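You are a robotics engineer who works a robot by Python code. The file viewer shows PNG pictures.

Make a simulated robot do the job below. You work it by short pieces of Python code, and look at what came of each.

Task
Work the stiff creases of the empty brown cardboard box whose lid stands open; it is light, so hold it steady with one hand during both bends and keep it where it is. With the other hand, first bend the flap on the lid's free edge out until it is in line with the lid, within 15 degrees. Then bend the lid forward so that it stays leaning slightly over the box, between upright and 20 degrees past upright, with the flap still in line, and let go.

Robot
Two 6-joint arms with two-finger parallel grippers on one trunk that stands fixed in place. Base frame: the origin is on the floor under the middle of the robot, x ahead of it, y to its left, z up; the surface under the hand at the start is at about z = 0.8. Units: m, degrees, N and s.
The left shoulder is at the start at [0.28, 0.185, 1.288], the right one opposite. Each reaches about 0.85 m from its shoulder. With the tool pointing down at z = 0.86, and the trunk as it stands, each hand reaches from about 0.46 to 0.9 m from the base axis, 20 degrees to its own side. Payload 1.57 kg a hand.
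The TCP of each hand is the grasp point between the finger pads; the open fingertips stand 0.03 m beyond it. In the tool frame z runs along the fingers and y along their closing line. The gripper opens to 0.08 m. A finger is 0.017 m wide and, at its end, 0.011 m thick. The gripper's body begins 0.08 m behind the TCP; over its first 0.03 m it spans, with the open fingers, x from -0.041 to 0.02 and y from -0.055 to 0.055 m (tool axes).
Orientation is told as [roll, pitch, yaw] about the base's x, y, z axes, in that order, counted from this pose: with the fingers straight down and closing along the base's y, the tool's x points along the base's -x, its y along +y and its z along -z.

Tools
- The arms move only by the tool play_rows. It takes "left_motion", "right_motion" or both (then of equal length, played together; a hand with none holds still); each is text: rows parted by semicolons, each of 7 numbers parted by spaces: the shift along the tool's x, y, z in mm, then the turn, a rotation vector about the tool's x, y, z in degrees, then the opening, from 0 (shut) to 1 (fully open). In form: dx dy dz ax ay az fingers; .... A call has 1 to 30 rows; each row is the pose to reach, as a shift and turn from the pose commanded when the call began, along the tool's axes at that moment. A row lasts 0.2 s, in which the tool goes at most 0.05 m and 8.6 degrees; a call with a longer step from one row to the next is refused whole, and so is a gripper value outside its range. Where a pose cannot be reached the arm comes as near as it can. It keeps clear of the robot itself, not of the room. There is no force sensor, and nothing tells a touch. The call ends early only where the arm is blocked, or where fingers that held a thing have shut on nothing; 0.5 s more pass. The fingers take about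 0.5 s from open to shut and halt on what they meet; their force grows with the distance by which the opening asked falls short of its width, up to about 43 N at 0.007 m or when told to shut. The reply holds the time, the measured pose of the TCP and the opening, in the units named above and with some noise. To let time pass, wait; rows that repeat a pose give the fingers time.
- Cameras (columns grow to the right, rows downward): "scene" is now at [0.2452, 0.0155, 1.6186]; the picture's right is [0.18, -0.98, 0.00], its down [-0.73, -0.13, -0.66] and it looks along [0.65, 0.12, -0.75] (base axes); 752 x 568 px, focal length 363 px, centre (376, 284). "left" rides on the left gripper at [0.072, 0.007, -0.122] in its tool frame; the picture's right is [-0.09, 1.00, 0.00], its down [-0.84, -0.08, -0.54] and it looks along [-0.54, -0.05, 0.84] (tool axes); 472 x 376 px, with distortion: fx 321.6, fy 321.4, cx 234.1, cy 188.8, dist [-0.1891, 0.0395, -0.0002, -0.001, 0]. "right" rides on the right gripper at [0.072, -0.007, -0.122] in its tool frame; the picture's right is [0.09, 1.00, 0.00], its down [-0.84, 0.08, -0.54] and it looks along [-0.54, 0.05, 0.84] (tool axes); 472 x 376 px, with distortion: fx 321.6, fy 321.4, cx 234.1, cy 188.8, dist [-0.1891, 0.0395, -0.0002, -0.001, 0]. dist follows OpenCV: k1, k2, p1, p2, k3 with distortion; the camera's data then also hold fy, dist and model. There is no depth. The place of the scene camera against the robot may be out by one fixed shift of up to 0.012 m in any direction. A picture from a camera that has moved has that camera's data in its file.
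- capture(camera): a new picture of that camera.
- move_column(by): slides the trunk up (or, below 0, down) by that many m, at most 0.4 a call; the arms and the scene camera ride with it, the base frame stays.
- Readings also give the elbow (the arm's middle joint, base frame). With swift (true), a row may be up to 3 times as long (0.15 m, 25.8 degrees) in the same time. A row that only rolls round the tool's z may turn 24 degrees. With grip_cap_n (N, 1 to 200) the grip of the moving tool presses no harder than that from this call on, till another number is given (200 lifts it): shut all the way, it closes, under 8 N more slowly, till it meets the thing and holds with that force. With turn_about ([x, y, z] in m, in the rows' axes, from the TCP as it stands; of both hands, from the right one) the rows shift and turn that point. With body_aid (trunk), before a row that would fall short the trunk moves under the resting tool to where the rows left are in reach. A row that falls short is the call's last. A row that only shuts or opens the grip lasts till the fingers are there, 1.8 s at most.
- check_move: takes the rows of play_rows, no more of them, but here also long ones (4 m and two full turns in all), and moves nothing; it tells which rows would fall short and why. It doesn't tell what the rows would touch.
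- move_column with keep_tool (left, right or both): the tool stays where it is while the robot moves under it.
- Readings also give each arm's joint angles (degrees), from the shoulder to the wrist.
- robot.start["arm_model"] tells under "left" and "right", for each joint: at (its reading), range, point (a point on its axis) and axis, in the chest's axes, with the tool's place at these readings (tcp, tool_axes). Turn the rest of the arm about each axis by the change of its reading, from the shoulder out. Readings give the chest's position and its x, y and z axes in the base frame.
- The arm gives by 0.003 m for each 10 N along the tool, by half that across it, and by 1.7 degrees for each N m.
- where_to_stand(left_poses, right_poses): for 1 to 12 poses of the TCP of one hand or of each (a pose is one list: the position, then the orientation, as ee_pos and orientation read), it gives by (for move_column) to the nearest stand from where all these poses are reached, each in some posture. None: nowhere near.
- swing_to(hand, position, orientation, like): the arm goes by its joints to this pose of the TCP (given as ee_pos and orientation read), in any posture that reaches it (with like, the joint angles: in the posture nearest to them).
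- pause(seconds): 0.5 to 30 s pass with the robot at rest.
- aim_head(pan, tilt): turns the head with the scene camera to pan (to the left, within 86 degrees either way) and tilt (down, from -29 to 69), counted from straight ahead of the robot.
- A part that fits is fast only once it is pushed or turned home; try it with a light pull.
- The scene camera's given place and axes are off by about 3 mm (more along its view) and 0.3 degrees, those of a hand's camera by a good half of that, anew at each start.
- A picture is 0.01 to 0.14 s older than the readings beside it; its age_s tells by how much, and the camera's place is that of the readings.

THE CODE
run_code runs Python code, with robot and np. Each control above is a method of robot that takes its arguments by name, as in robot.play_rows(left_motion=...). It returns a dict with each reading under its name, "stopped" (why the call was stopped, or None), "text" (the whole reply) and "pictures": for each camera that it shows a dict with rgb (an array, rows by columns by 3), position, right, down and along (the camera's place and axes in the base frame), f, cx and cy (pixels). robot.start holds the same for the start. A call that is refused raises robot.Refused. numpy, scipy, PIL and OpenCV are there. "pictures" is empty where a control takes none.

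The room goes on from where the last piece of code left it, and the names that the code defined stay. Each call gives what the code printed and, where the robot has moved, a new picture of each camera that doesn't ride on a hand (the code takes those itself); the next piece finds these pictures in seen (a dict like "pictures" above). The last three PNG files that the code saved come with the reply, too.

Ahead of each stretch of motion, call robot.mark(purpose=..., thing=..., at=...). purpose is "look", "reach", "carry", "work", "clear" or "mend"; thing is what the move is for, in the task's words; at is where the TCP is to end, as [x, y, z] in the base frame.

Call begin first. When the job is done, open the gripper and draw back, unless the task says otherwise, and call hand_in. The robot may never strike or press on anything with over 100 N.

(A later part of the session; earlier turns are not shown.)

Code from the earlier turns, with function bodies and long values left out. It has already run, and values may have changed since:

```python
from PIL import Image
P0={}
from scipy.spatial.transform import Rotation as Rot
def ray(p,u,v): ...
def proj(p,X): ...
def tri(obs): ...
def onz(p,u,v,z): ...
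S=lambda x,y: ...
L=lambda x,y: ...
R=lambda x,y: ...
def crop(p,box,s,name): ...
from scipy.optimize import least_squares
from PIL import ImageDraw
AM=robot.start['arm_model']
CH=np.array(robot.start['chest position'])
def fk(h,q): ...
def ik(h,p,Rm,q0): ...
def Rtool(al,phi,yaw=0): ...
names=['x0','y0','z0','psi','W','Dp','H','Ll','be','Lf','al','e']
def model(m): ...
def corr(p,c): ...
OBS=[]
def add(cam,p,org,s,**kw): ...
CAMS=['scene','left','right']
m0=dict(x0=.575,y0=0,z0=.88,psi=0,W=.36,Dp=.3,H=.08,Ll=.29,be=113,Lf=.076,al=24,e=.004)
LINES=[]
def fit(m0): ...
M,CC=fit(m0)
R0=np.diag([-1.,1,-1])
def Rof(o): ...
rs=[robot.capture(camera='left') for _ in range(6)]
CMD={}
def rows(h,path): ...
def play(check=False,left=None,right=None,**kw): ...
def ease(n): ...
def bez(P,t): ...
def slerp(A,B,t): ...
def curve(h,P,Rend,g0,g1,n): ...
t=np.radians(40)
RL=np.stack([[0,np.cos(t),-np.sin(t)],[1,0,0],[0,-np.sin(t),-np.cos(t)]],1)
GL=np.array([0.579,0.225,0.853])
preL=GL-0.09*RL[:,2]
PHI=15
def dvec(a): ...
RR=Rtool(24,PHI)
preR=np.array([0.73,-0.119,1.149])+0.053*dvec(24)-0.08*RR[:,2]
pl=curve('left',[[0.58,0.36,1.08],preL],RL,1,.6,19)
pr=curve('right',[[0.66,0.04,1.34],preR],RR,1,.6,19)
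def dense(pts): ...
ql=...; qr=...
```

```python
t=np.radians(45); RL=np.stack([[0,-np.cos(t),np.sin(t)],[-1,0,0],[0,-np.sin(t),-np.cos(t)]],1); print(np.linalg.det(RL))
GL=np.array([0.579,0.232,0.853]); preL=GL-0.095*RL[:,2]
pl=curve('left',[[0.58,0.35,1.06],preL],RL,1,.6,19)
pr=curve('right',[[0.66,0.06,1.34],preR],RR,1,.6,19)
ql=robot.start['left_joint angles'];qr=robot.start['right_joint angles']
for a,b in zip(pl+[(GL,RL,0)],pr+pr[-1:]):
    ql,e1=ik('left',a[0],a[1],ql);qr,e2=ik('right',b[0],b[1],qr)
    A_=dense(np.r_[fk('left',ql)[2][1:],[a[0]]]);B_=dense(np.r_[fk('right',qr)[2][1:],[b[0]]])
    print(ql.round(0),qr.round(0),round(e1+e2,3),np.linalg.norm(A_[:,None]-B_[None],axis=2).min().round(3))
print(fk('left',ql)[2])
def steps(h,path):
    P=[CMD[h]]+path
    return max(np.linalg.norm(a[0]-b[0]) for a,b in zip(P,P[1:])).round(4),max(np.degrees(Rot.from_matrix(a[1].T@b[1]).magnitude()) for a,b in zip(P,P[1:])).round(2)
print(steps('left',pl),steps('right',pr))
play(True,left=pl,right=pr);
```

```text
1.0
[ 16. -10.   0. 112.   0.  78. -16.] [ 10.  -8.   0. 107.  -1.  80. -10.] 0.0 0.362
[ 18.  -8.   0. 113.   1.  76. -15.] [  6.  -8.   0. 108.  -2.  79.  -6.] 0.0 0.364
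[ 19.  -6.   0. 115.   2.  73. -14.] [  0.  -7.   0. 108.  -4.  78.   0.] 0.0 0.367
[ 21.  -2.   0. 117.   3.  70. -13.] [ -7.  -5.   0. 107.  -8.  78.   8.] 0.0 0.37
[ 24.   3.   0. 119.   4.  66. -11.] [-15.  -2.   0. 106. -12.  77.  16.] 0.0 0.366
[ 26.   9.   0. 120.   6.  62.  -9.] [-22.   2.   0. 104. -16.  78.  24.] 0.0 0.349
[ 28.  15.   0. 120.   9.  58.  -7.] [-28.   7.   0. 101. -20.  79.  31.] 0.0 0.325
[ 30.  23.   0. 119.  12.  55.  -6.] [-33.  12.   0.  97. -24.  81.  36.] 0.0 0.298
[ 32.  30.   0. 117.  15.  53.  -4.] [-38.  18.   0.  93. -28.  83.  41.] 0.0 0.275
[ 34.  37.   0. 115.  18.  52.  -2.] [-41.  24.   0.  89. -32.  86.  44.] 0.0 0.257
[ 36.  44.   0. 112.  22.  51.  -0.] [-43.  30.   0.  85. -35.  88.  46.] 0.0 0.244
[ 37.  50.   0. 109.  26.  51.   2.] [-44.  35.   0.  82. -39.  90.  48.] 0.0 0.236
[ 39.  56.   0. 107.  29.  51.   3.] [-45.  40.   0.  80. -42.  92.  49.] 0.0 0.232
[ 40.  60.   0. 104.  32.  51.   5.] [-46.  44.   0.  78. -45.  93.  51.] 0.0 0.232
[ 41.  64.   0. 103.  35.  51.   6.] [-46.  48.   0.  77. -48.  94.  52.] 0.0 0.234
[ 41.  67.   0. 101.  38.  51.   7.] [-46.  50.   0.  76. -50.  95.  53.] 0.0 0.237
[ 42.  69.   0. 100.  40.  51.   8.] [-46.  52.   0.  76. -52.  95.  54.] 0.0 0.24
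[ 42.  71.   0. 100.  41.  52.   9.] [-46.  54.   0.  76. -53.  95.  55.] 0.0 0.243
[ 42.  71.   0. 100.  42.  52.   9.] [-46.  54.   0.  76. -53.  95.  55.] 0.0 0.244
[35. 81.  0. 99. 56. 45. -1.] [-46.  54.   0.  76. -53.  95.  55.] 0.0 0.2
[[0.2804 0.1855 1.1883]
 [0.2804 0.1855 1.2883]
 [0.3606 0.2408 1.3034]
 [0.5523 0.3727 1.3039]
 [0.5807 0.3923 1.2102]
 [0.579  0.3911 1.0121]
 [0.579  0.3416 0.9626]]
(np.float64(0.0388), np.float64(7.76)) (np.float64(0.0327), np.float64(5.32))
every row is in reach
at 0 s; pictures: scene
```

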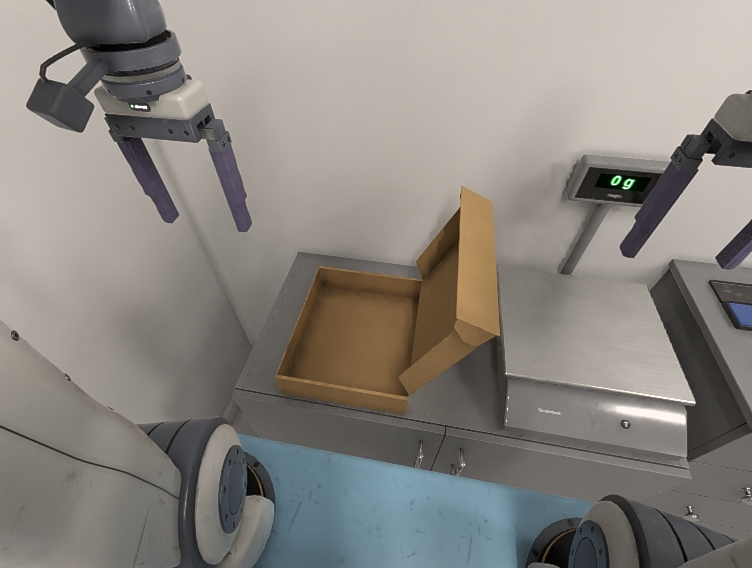

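```python
GL=np.array([0.579,0.228,0.853]); preL=GL-0.095*RL[:,2]
pl=curve('left',[[0.58,0.35,1.06],preL],RL,1,.6,19)
robot.mark(purpose='reach',thing='the box (its near wall) and the flap',at=preL.round(3).tolist())
r=play(left=pl,right=pr)
def caps(cs=CAMS): return {c:robot.capture(camera=c)['pictures'][c] for c in cs}
EDG=['AB','BC','CD','DA','DE','CG','EG','EF','GH','FH']
def overlay(P,c,m,name,s=2,box=None):
    p=P[c]; im=Image.fromarray(p['rgb']); box=box or (0,0,im.width,im.height); im=im.crop(box); im=im.resize((im.width*s,im.height*s),Image.BICUBIC); d=ImageDraw.Draw(im)
    q=corr(p,CC[c]); X=model(m)
    for e in EDG:
        pts=np.linspace(X[e[0]],X[e[1]],25); v=pts-q['position']; ok=(v@q['along'])/np.linalg.norm(v,axis=1)>.6
        if ok.any():
            for u,w in (proj(q,pts[ok])+.5-box[:2])*s: d.ellipse([u-1,w-1,u+1,w+1],fill=(0,255,0))
    im.save(name)
P1=caps()
for c in CAMS: overlay(P1,c,M,c[0]+'.png')
```

```text
time_s: 4.5
left_ee_pos: [0.5794, 0.2954, 0.9217]
left_orientation: [0.1, 45.2, 90.2]
left_grip_width: 0.0489
left_joint angles: [42.1, 71.0, 0.0, 100.0, 42.3, 51.5, 8.6]
left_elbow: [0.5202, 0.4008, 1.3624]
right_ee_pos: [0.7078, -0.0016, 1.2024]
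right_orientation: [-66.6, -6.0, 13.6]
right_grip_width: 0.0492
right_joint angles: [-45.8, 54.0, 0.0, 76.1, -53.3, 95.4, 54.6]
right_elbow: [0.4798, 0.0223, 1.4523]
left joints allow a turn about the tool's z of: [180.0, -160.0]
right joints allow a turn about the tool's z of: [110.0, -220.0]
trunk travel left (down, up): [-0.883, 0.107]
chest position: [0.2805, 0.0006, 1.2882]
chest axes: [[1.0, 0.0, -0.0001], [0.0, 1.0, -0.0001], [0.0001, 0.0001, 1.0]]
head pan, tilt: [10.3, 48.3]
stopped None
left err mm [0.4 0.2 1.5] deg [-0.2   0.07  0.13]
right err mm [-1.5 -1.6  0.4] deg [ 0.12  0.07 -0.14]
at 4 s; pictures: scene, s.png, l.png, r.png
```

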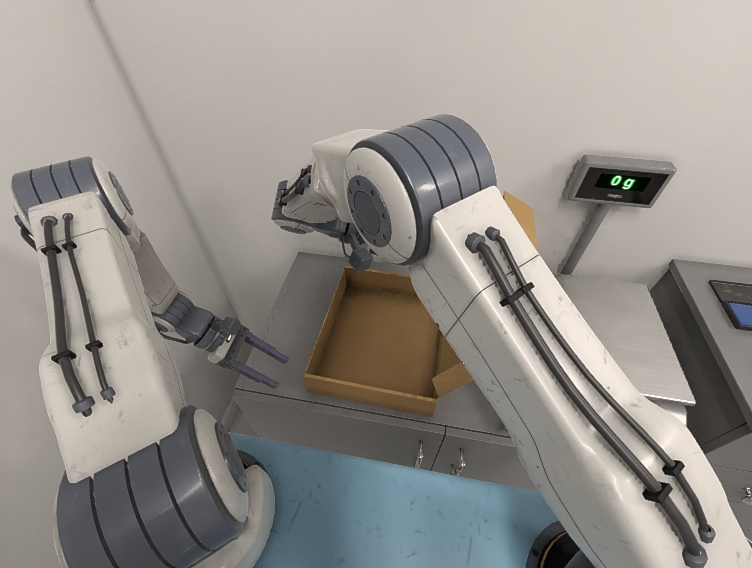

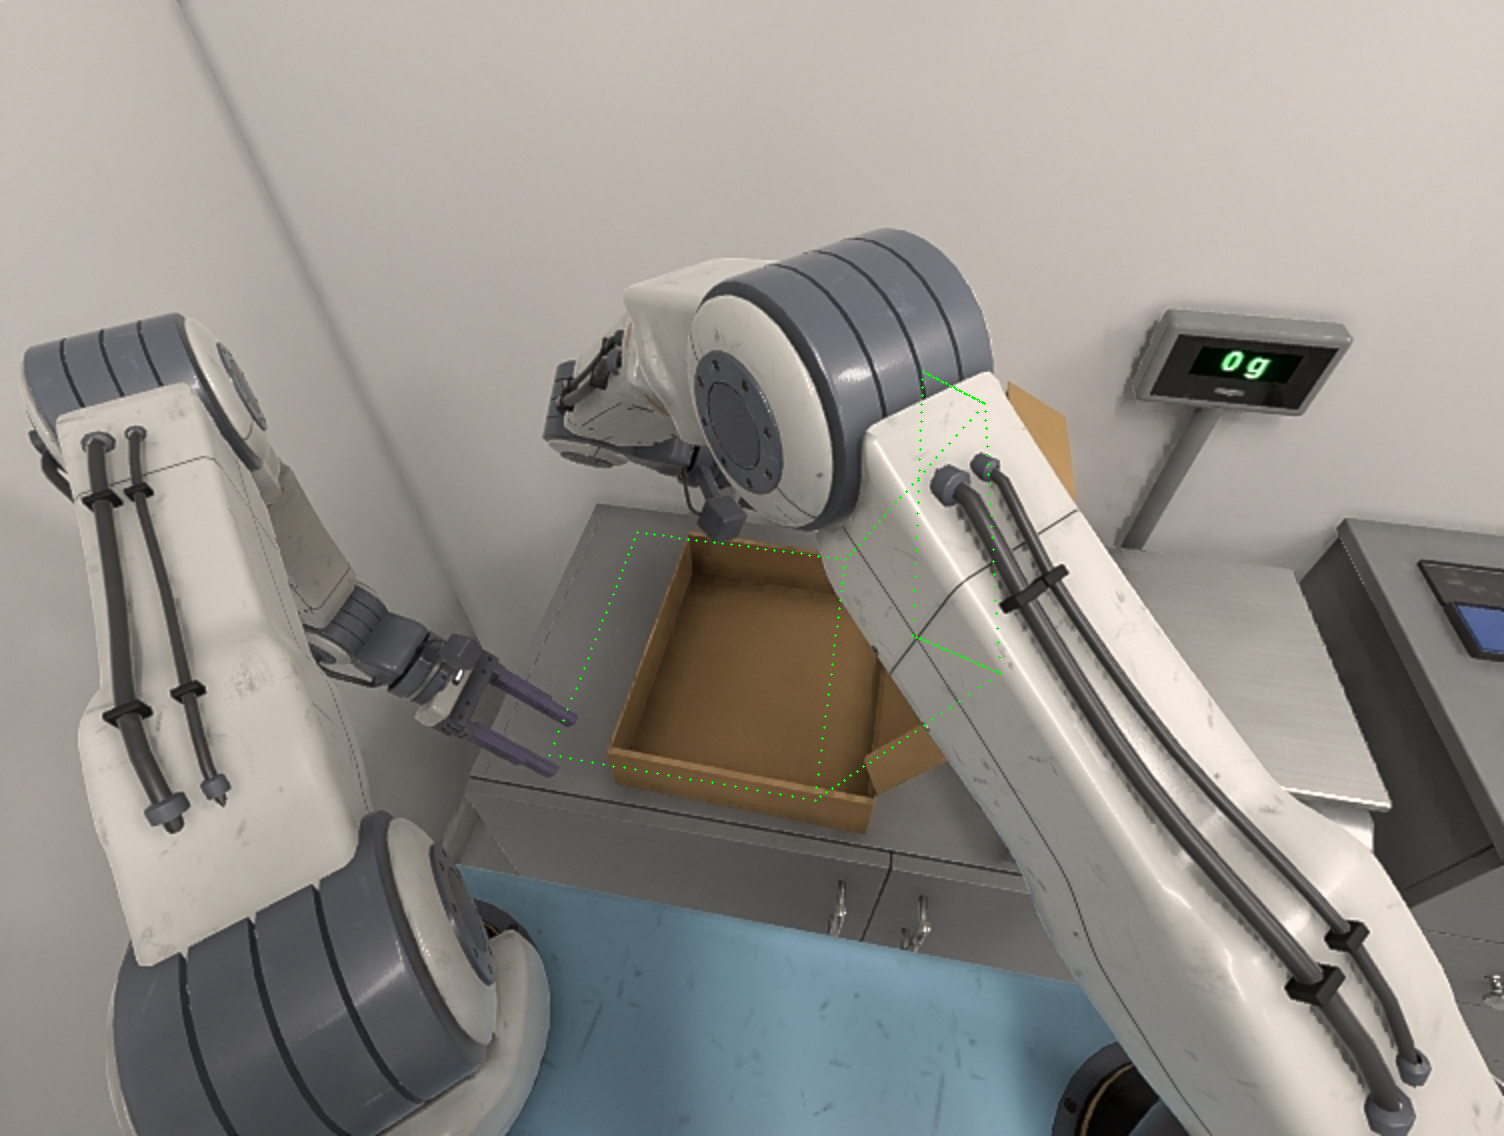

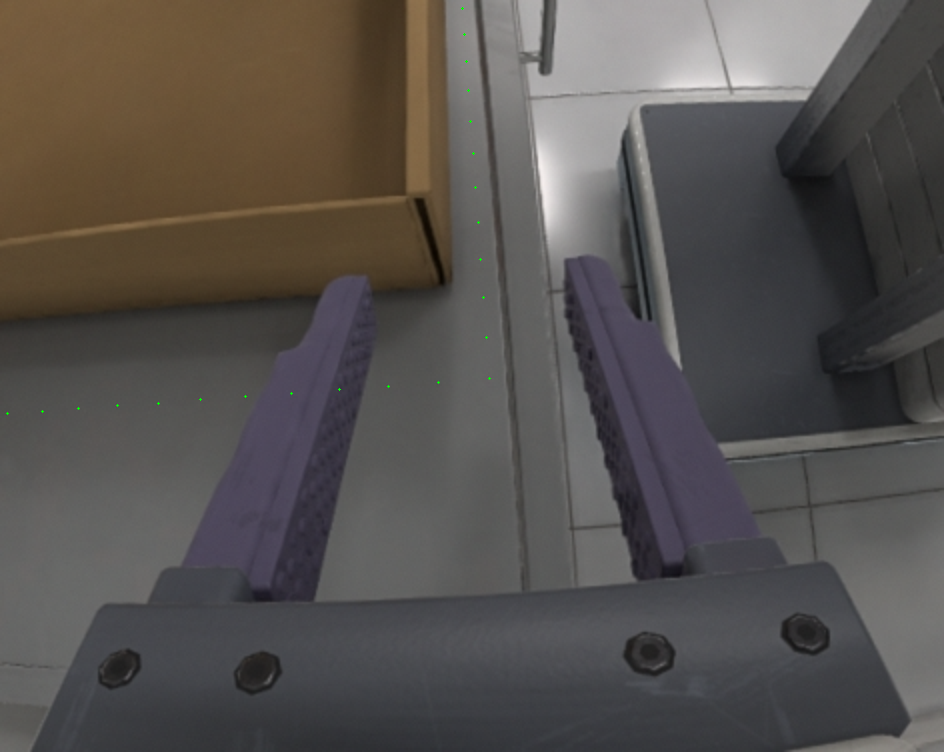

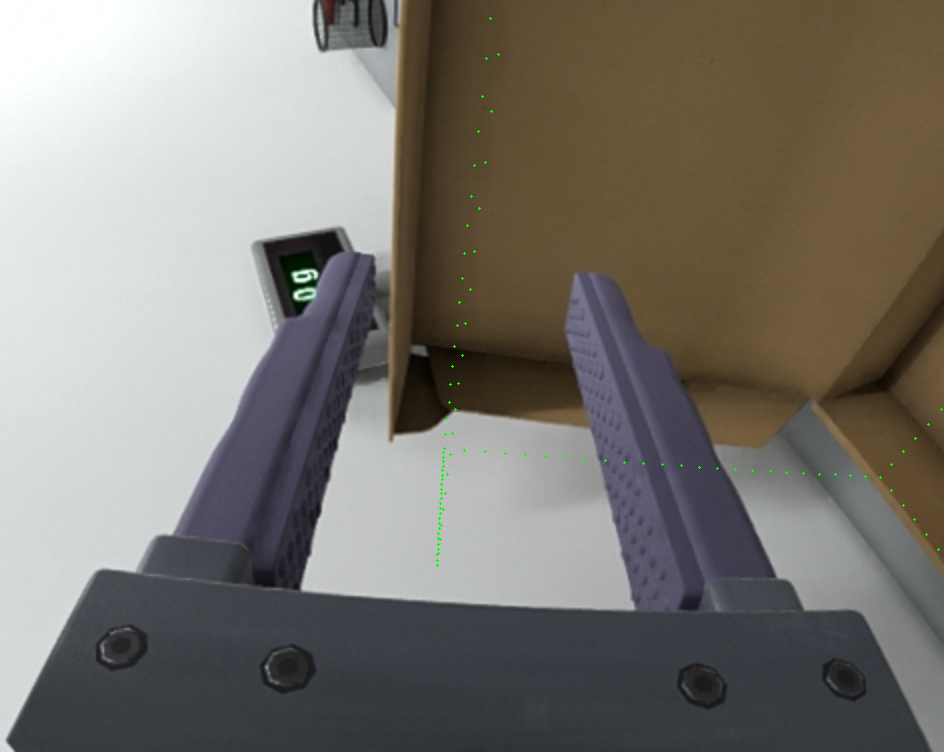

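```python
P1=caps()
crop(P1['scene'],(295,255,475,425),6,'s.png')
crop(P1['right'],(170,140,430,260),5,'r.png')
crop(P1['left'],(130,60,260,170),8,'l.png')
X=model(M)
def quad(a,b,c,n=60): return np.array([a+(b-a)*i+(c-a)*j for i in np.linspace(0,1,n) for j in np.linspace(0,1,n)])
surf=np.r_[quad(X['E'],X['G'],X['F']),quad(X['D'],X['C'],X['E']),quad(X['A'],X['B'],X['Ab']),quad(X['A'],X['D'],X['Ab'])]
for h,path in (('left',pl),('right',pr)):
    o=[]
    for p,Rm,g in path:
        w=.04*g+.011
        hp=np.array([[x,y,z] for x in(-.0085,.0085) for y in(-w,-w+.011,w-.011,w) for z in(.03,0,-.04)]+[[x,y,-.08] for x in(-.041,.02) for y in(-.055,.055)]+[[.1,0,-.1]])@Rm.T+p
        o.append(np.linalg.norm(hp[:,None]-surf[None],axis=2).min())
    print(h,np.round(o,3))
Image.fromarray(P1['scene']['rgb']).crop((485,175,555,265)).resize((700,900),Image.BICUBIC).save('/tmp/s2.png')
```

```text
left [0.304 0.3   0.297 0.293 0.292 0.294 0.284 0.247 0.21  0.175 0.143 0.114
 0.089 0.067 0.049 0.035 0.026 0.021 0.02 ]
right [0.208 0.2   0.188 0.172 0.154 0.136 0.12  0.107 0.097 0.089 0.081 0.073
 0.065 0.056 0.047 0.041 0.037 0.034 0.031]
at 4 s; pictures: r.png, l.png, s2.png
```

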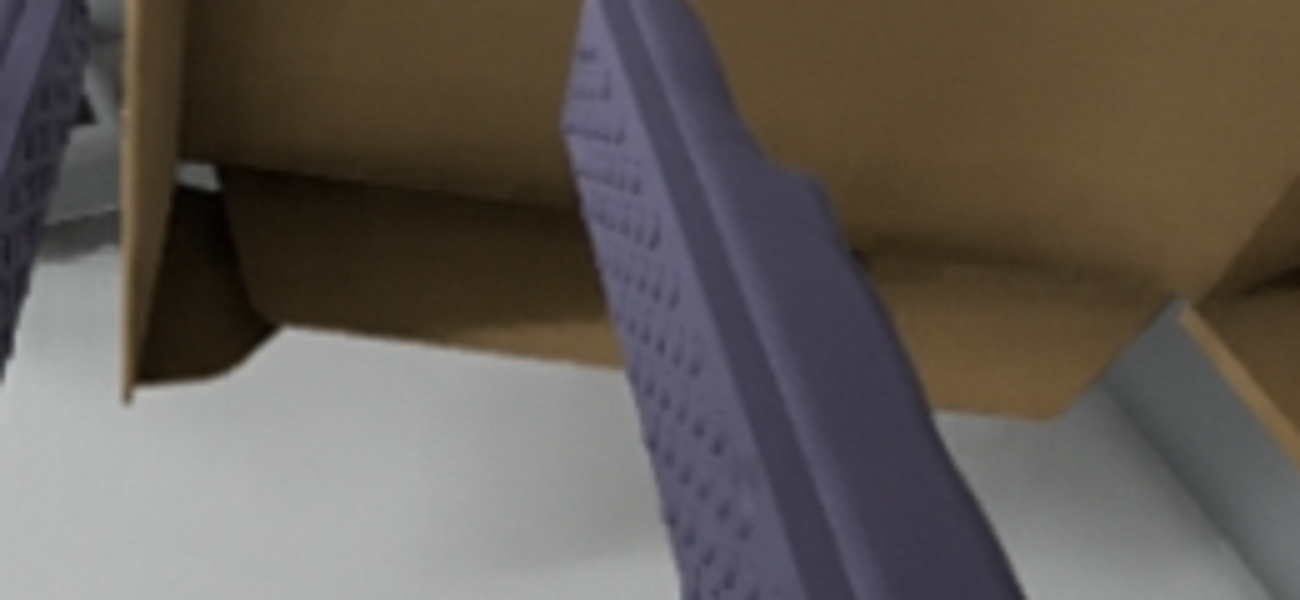

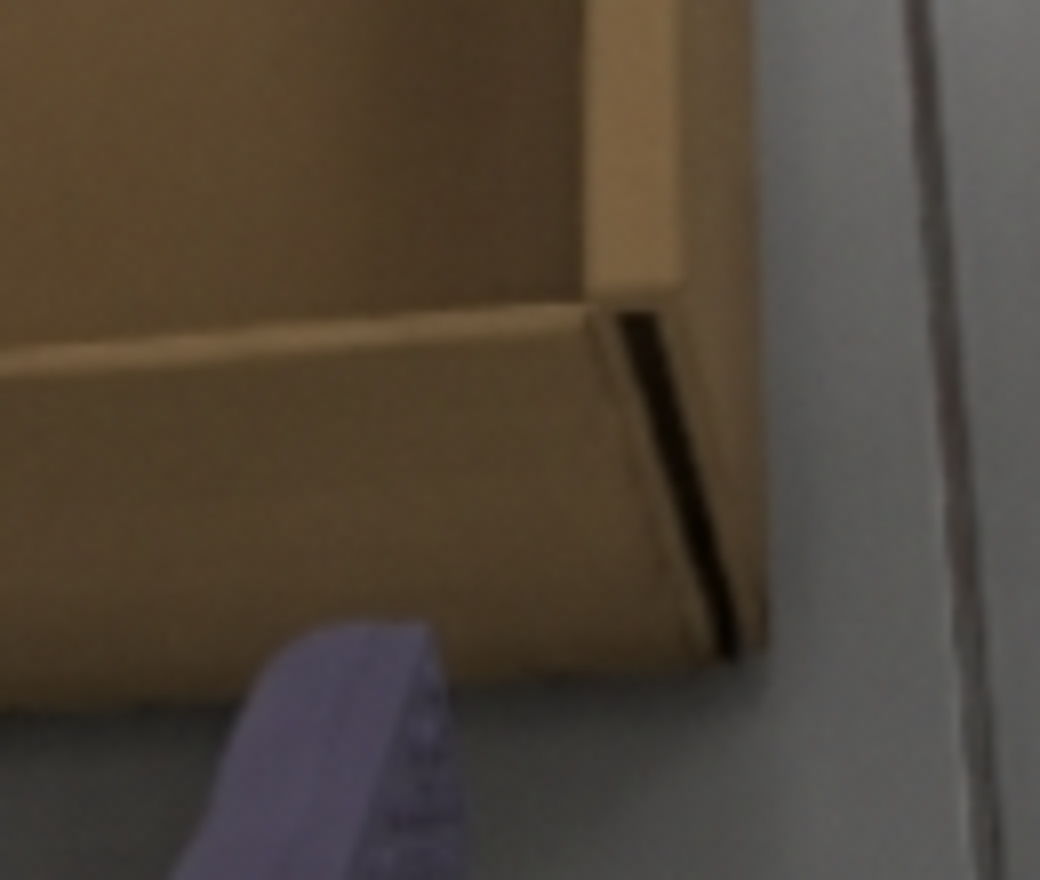

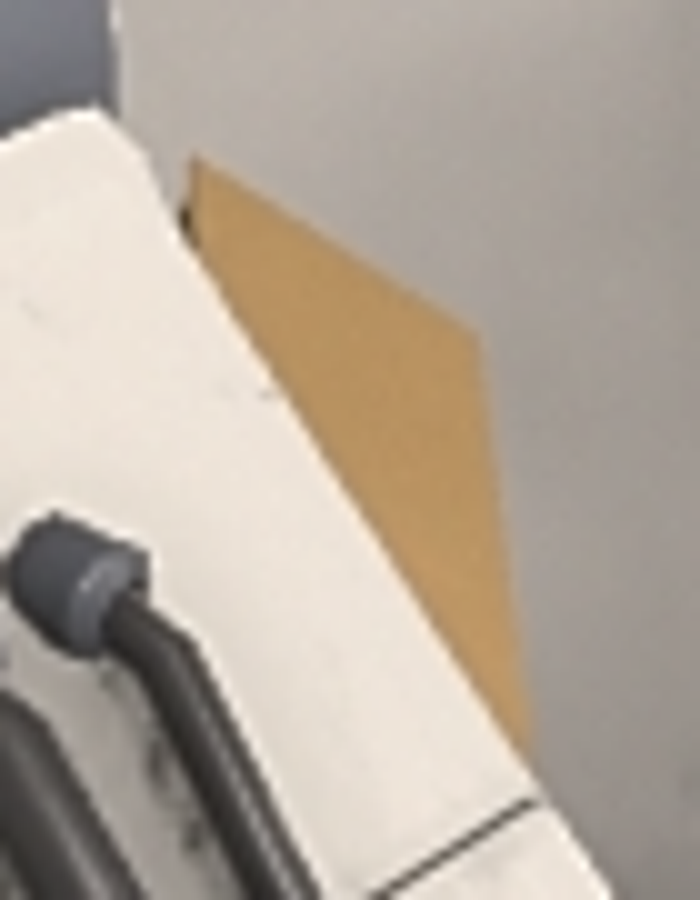

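View /workdir/runs/start0/s.png

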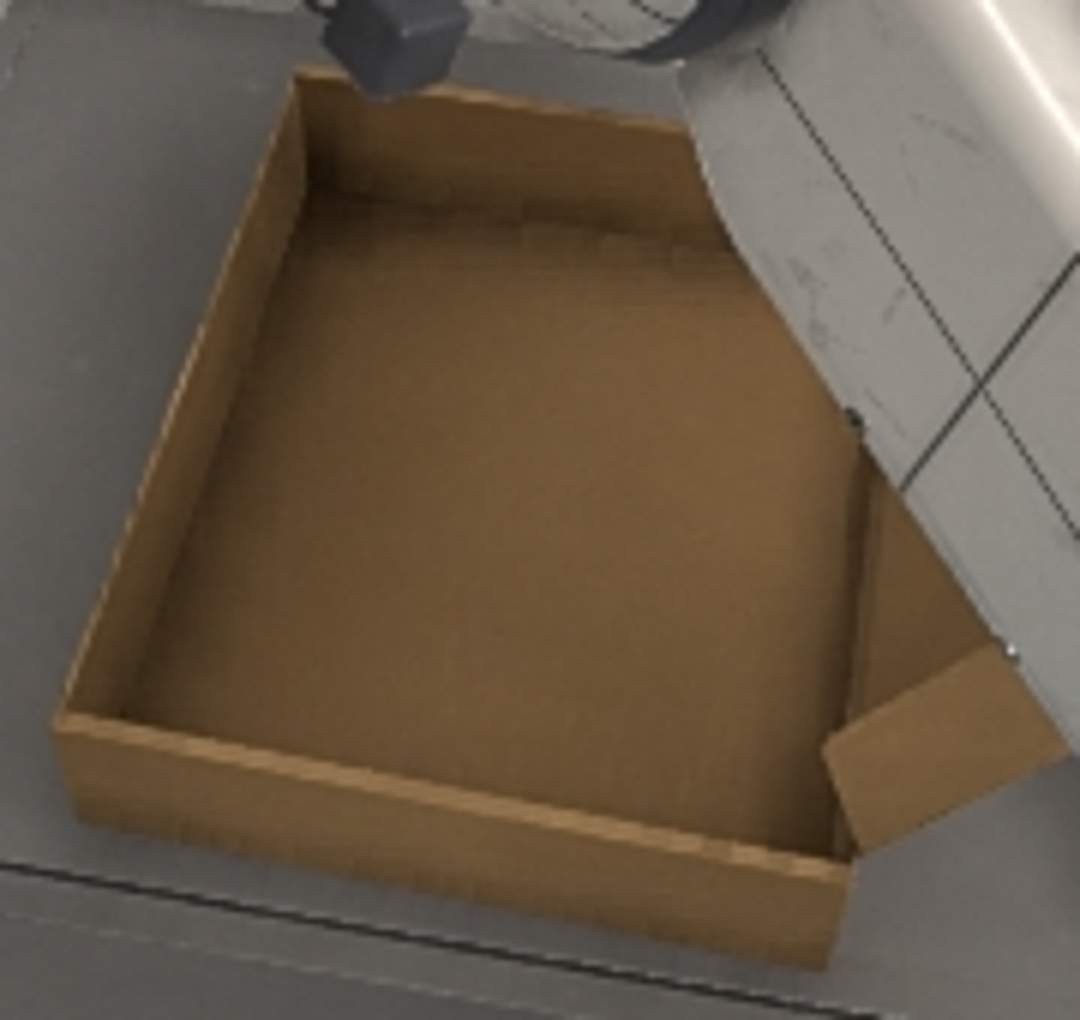

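```python
EP=[dict(obs=list(OBS),lines=[])]
def newep(): EP.append(dict(obs=[],lines=[]))
def add(cam,p,org,s,**kw):
    for k,(x,y) in kw.items(): EP[-1]['obs'].append((cam,p,k,np.array([org[0]+x/s-.5,org[1]+y/s-.5])))
def addl(cam,p,org,s,k,*pts):
    for x,y in pts: EP[-1]['lines'].append((cam,p,k,np.array([org[0]+x/s-.5,org[1]+y/s-.5])))
newep()
add('scene',P1['scene'],(295,255),6,A=(52,724),B=(296,66),D=(851,880),Ab=(79,818),Db=(826,970))
add('scene',P1['scene'],(485,175),10,H=(192,152),G=(481,335))
add('left',P1['left'],(130,60),8,A=(686,298),Ab=(770,655))
addl('left',P1['left'],(0,0),2,'AB',(2,246),(200,221))
addl('left',P1['left'],(0,0),2,'AD',(427,2))
add('right',P1['right'],(170,140),5,H=(121,404),C=(1174,316))
addl('right',P1['right'],(0,0),2,'FH',(400,2),(393,150),(388,300))
addl('right',P1['right'],(0,0),2,'BC',(940,568))
SH=['z0','W','Dp','H','Ll','Lf','e']; PE=['x0','y0','psi','be','al']
def fit2():
    def unpack(x): return [dict(list(zip(SH,x[:7]))+list(zip(PE,x[25+5*i:30+5*i]))) for i in range(len(EP))],dict(zip(CAMS,x[7:25].reshape(3,6)))
    def f(x,v=False):
        ms,C=unpack(x); r=[]
        for m,ep in zip(ms,EP):
            P=model(m)
            for cam,p,k,uv in ep['obs']:
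                r+=list((proj(corr(p,C[cam]),P[k])[0]-uv)/.5)
                if v and ep is EP[-1]: print(cam,k,np.round(r[-2:],1)/2,end='; ')
            for cam,p,k,uv in ep['lines']:
                o,d=ray(corr(p,C[cam]),*uv); n=np.cross(P[k[0]]-o,P[k[1]]-o); r.append(d@n/np.linalg.norm(n)*p['f']/.7)
                if v and ep is EP[-1]: print(cam,k,round(r[-1]*.7,1),end='; ')
        r+=list(C['scene']/[.006,.006,.007,.3,.3,.3])
        for c in CAMS[1:]: r+=list(C[c]/[.0018,.0018,.0025,.2,.2,.2])
        return np.array(r)
    s=least_squares(f,np.r_[[M[k] for k in SH],np.zeros(18),[M[k] for k in PE]*len(EP)],x_scale='jac')
    sd=np.sqrt(np.diag(np.linalg.inv(s.jac.T@s.jac))); f(s.x,True); print()
    print(SH,s.x[:7],sd[:7]); print(s.x[7:25].reshape(3,6)); print(PE); print(s.x[25:].reshape(-1,5)); print(sd[25:].reshape(-1,5))
    return unpack(s.x)
MS,CC=fit2(); M=MS[-1]; print(model(M))
for c in CAMS: overlay(P1,c,M,c[0]+'.png')
```

```text
scene A [-0.   0.3]; scene B [ 0.  -0.1]; scene D [0.2 0.3]; scene Ab [0.3  0.15]; scene Db [-0.  -0.3]; scene H [0.1 0.1]; scene G [-0.2  -0.15]; left A [-0.2  1. ]; left Ab [ 0.3  -0.05]; right H [-0.15 -0.05]; right C [0.55 0.35]; left AB -1.0; left AB -1.6; left AD -0.2; right FH -0.7; right FH 0.2; right FH 0.9; right BC 0.8; 
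['z0', 'W', 'Dp', 'H', 'Ll', 'Lf', 'e'] [0.8798 0.3478 0.2945 0.0776 0.2991 0.0771 0.001 ] [0.0012 0.0012 0.0009 0.0011 0.0013 0.0006 0.0007]
[[ 0.0033  0.0051  0.0001 -0.1695  0.2746  0.0573]
 [ 0.0003 -0.0002 -0.0028 -0.0671 -0.0008  0.1769]
 [ 0.0002  0.0007 -0.0018  0.2303 -0.0159 -0.1033]]
['x0', 'y0', 'psi', 'be', 'al']
[[  0.5738   0.002   -0.038  114.0667  23.8359]
 [  0.5808  -0.0596  -1.5262 117.3884  27.2283]]
[[0.001  0.0011 0.126  0.2098 0.7169]
 [0.0011 0.0012 0.1496 0.2527 0.8085]]
{'A': array([0.5886, 0.2348, 0.8798]), 'B': array([0.9363, 0.2255, 0.8798]), 'C': array([ 0.9284, -0.0688,  0.8798]), 'D': array([ 0.5808, -0.0596,  0.8798]), 'Ab': array([0.5886, 0.2348, 0.8021]), 'Db': array([ 0.5808, -0.0596,  0.8021]), 'Bb': array([0.9363, 0.2255, 0.8021]), 'E': array([ 0.5781, -0.1971,  1.1453]), 'G': array([ 0.9237, -0.2063,  1.1453]), 'F': array([ 0.58  , -0.1286,  1.1806]), 'H': array([ 0.9256, -0.1379,  1.1806])}
at 4 s; pictures: s.png, l.png, r.png
```

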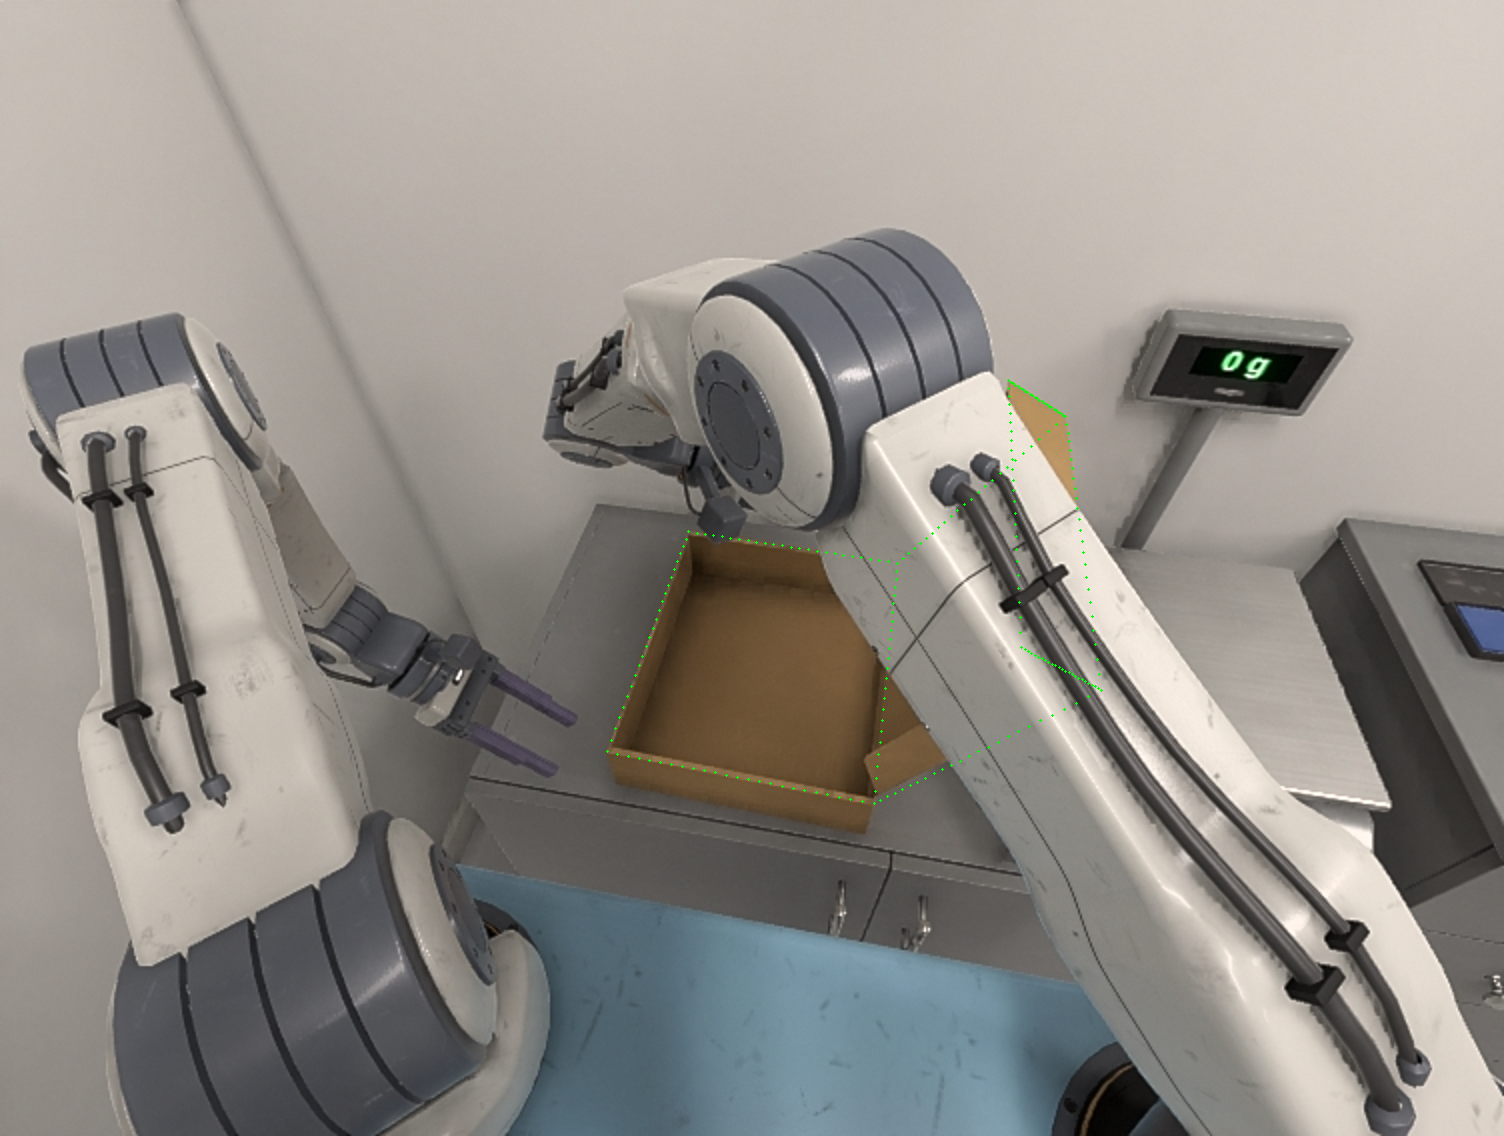

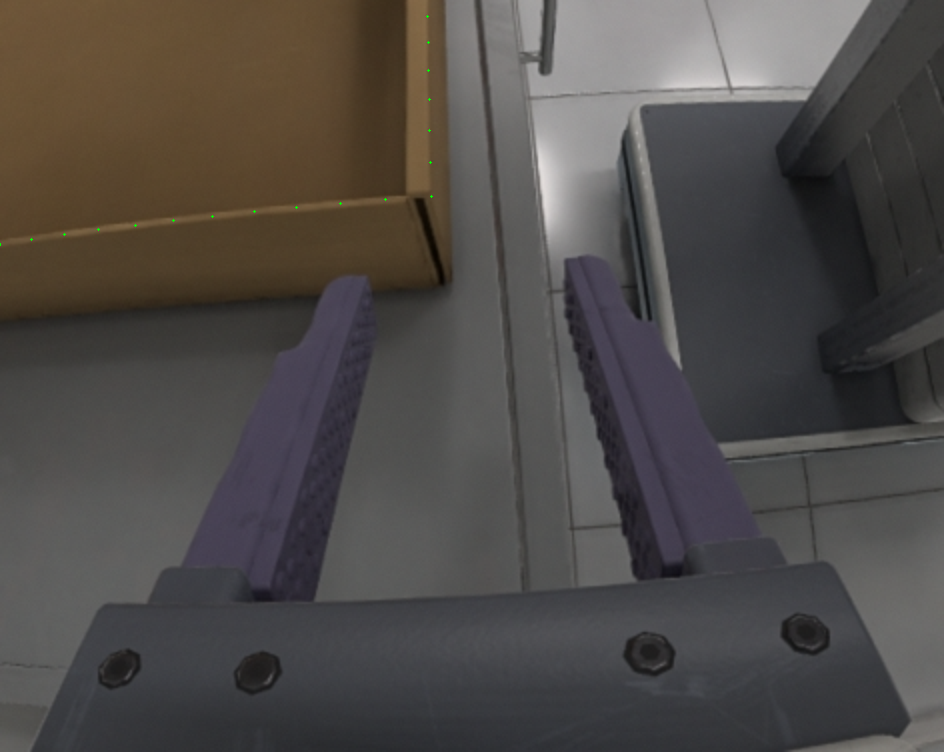

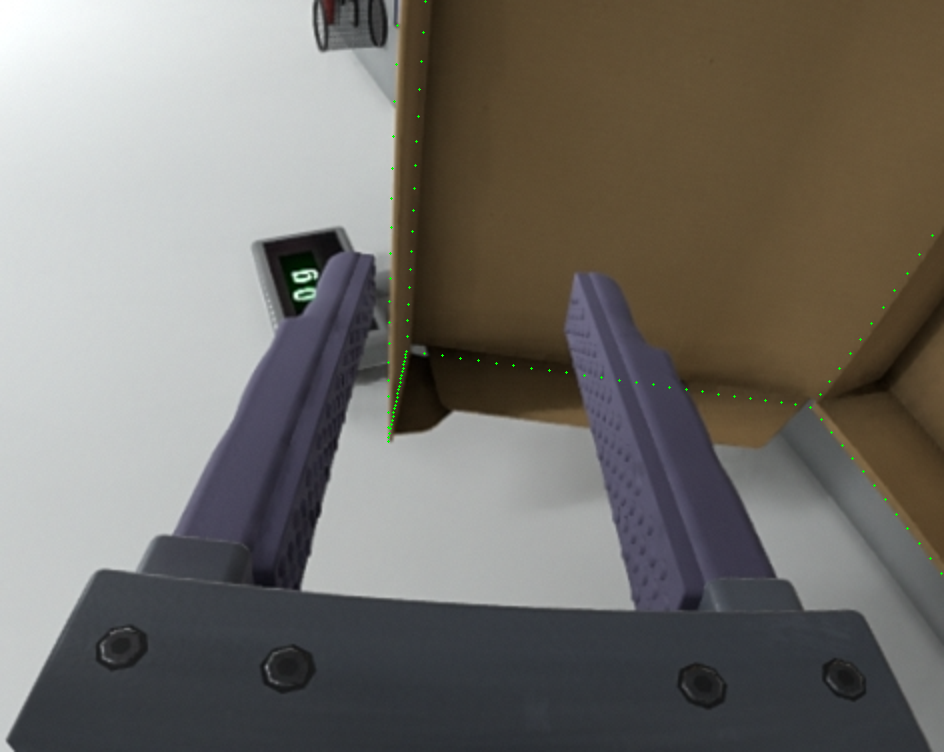

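```python
def Rz(a): return Rot.from_euler('z',a,degrees=True).as_matrix()
def B2W(m,u,v,w): return Rz(m['psi'])@np.array([u,v,w])+[m['x0'],m['y0'],m['z0']]
q=corr(P1['left'],CC['left'])
for x,y in [(586,290),(686,290),(584,5),(680,5)]: print(onz(q,130+x/8-.5,60+y/8-.5,.88))
GL=B2W(M,.0038,.2275,-.027); RL2=Rz(M['psi'])@RL; print(GL)
pl=curve('left',[[0.590,0.255,0.928],GL-0.075*RL2[:,2]+[0,0,.008],GL],RL2,.6,.4,8)
X=model(M); surf=np.r_[quad(X['A'],X['B'],X['Ab'],150),quad(X['A'],X['D'],X['Ab'],100),quad(X['A'],X['D'],X['Ab'],100)+[.008,0,0]]
o=[]
for p,Rm,g in pl:
    w=.04*g+.011
    hp=np.array([[x,y,z] for x in(-.0085,.0085) for y in(-w,-w+.011,w-.011,w) for z in(.03,0,-.02,-.04,-.06)]+[[x,y,-.08] for x in(-.041,-.03,-.02,.02) for y in(-.055,0,.055)])@Rm.T+p
    o.append(np.linalg.norm(hp[:,None]-surf[None],axis=2).min())
print(np.round(o,3),steps('left',pl))
if min(o)>.007:
    robot.mark(purpose='reach',thing='the box (its near wall)',at=GL.round(3).tolist())
    r=play(left=pl)
    P2=caps()
    for c in CAMS[1:]: overlay(P2,c,M,c[0]+'.png')
```

```text
[0.5963 0.2326 0.88  ]
[0.5884 0.2335 0.88  ]
[0.5956 0.206  0.88  ]
[0.5877 0.2069 0.88  ]
[0.5906 0.1677 0.8528]
[0.039 0.031 0.016 0.014 0.013 0.013 0.012 0.012] (np.float64(0.0292), np.float64(0.28))
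time_s: 6.6
left_ee_pos: [0.5913, 0.1683, 0.8562]
left_orientation: [0.2, 45.1, 88.7]
left_grip_width: 0.0328
left_joint angles: [24.2, 80.4, 0.0, 103.3, 67.6, 43.5, -4.7]
left_elbow: [0.5811, 0.3211, 1.3083]
right_ee_pos: [0.7078, -0.0016, 1.2025]
right_orientation: [-66.6, -6.0, 13.6]
right_grip_width: 0.0492
right_joint angles: [-45.8, 54.0, 0.0, 76.1, -53.3, 95.4, 54.6]
right_elbow: [0.4798, 0.0223, 1.4523]
left joints allow a turn about the tool's z of: [160.0, -170.0]
trunk travel left (down, up): [-0.883, 0.107]
chest position: [0.2805, 0.0006, 1.2882]
chest axes: [[1.0, 0.0, -0.0001], [0.0, 1.0, -0.0001], [0.0001, 0.0001, 1.0]]
head pan, tilt: [10.3, 48.3]
stopped None
left err mm [0.7 0.6 3.4] deg [-0.1   0.14  0.08]
right err mm [-1.5 -1.6  0.5] deg [ 0.12  0.07 -0.14]
at 7 s; pictures: scene, l.png, r.png
```

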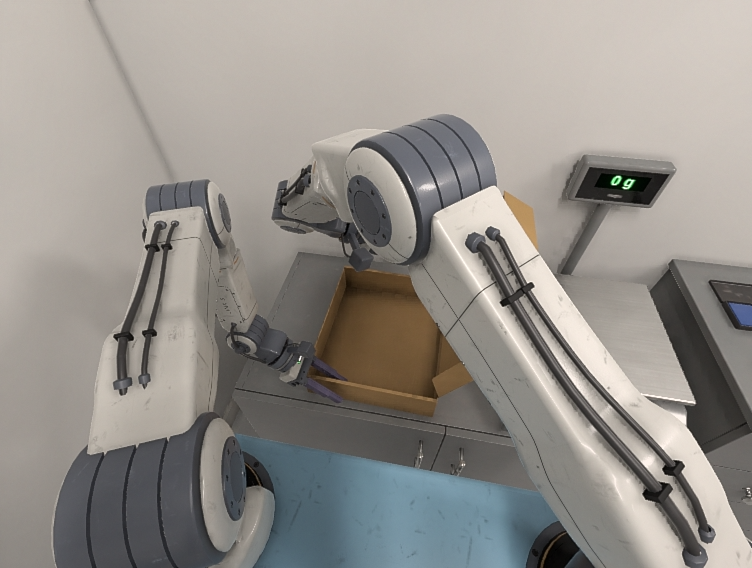

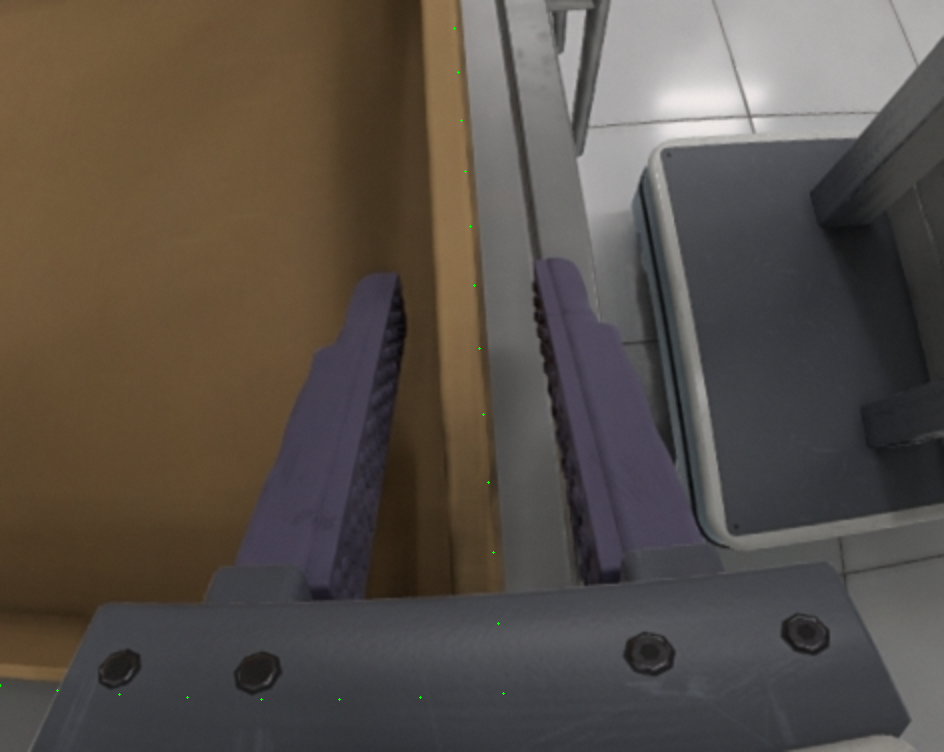

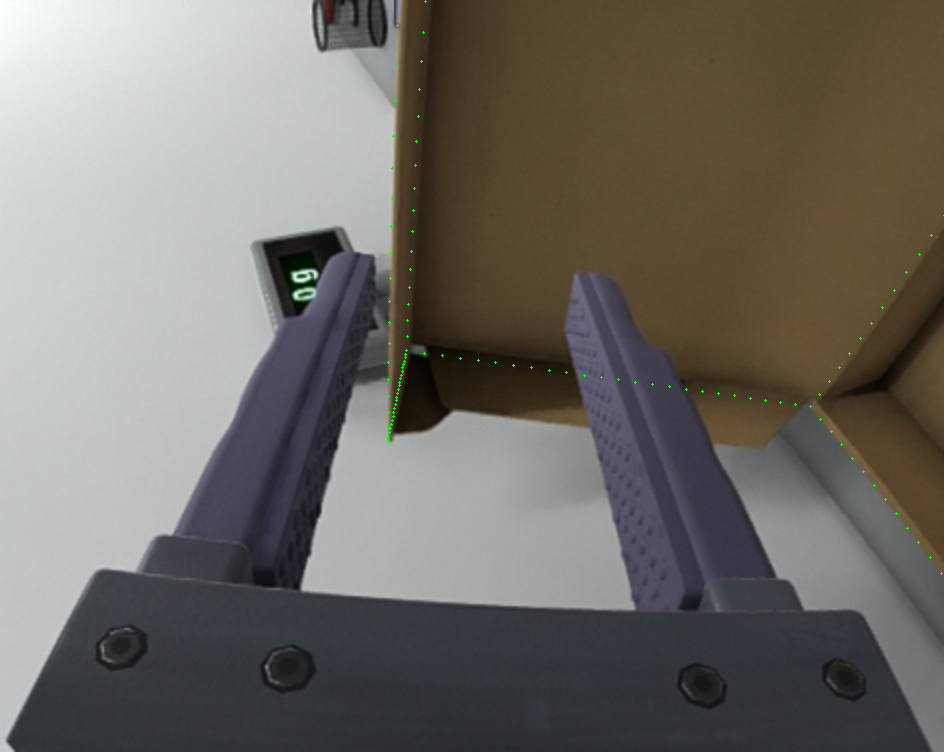

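```python
r=play(left=[(GL,RL2,0)],grip_cap_n=35)
if 0.003<r['left_grip_width']<0.012:
    GL3=GL+[-.0087,.0345,.001]; RL3=Rz(1.5)@RL2
    robot.mark(purpose='mend',thing='the box (back toward its place)',at=GL3.round(3).tolist())
    r=play(left=curve('left',[GL3],RL3,0,0,6))
P3=caps()
Mg=dict(M); Mg.update(x0=.578,y0=-.0255,psi=0)
for c in CAMS[1:]: overlay(P3,c,Mg,c[0]+'.png')
crop(P3['scene'],(280,255,460,425),6,'s.png')
```

```text
time_s: 7.5
left_ee_pos: [0.5913, 0.167, 0.855]
left_orientation: [0.2, 45.1, 88.7]
left_grip_width: 0.0079
left_joint angles: [24.3, 80.5, 0.0, 103.4, 67.8, 43.5, -4.9]
left_elbow: [0.5811, 0.3211, 1.3083]
right_ee_pos: [0.7077, -0.0016, 1.2025]
right_orientation: [-66.6, -6.0, 13.6]
right_grip_width: 0.0492
right_joint angles: [-45.9, 54.0, 0.0, 76.1, -53.3, 95.4, 54.6]
right_elbow: [0.4798, 0.0223, 1.4523]
left joints allow a turn about the tool's z of: [160.0, -170.0]
trunk travel left (down, up): [-0.883, 0.107]
chest position: [0.2805, 0.0006, 1.2882]
chest axes: [[1.0, 0.0, -0.0001], [0.0, 1.0, -0.0001], [0.0001, 0.0001, 1.0]]
head pan, tilt: [10.3, 48.3]
stopped None
left err mm [ 0.7 -0.7  2.2] deg [-0.1   0.14  0.08]
right err mm [-1.6 -1.6  0.5] deg [ 0.12  0.07 -0.14]
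time_s: 9.2
left_ee_pos: [0.5808, 0.2025, 0.8564]
left_orientation: [0.1, 45.1, 89.8]
left_grip_width: 0.0079
left_joint angles: [30.5, 80.5, 0.0, 102.4, 61.8, 43.6, -3.6]
left_elbow: [0.5667, 0.3536, 1.3077]
right_ee_pos: [0.7078, -0.0016, 1.2025]
right_orientation: [-66.6, -6.0, 13.6]
right_grip_width: 0.0492
right_joint angles: [-45.9, 54.0, 0.0, 76.1, -53.3, 95.4, 54.6]
right_elbow: [0.4798, 0.0223, 1.4523]
left joints allow a turn about the tool's z of: [170.0, -170.0]
trunk travel left (down, up): [-0.883, 0.107]
chest position: [0.2806, 0.0006, 1.2882]
chest axes: [[1.0, 0.0, -0.0001], [0.0, 1.0, -0.0001], [0.0001, 0.0001, 1.0]]
head pan, tilt: [10.3, 48.3]
stopped None
left err mm [-1.1  0.3  2.6] deg [-0.1   0.07 -0.24]
right err mm [-1.5 -1.6  0.5] deg [ 0.12  0.07 -0.14]
at 9 s; pictures: scene, l.png, r.png, s.png
```

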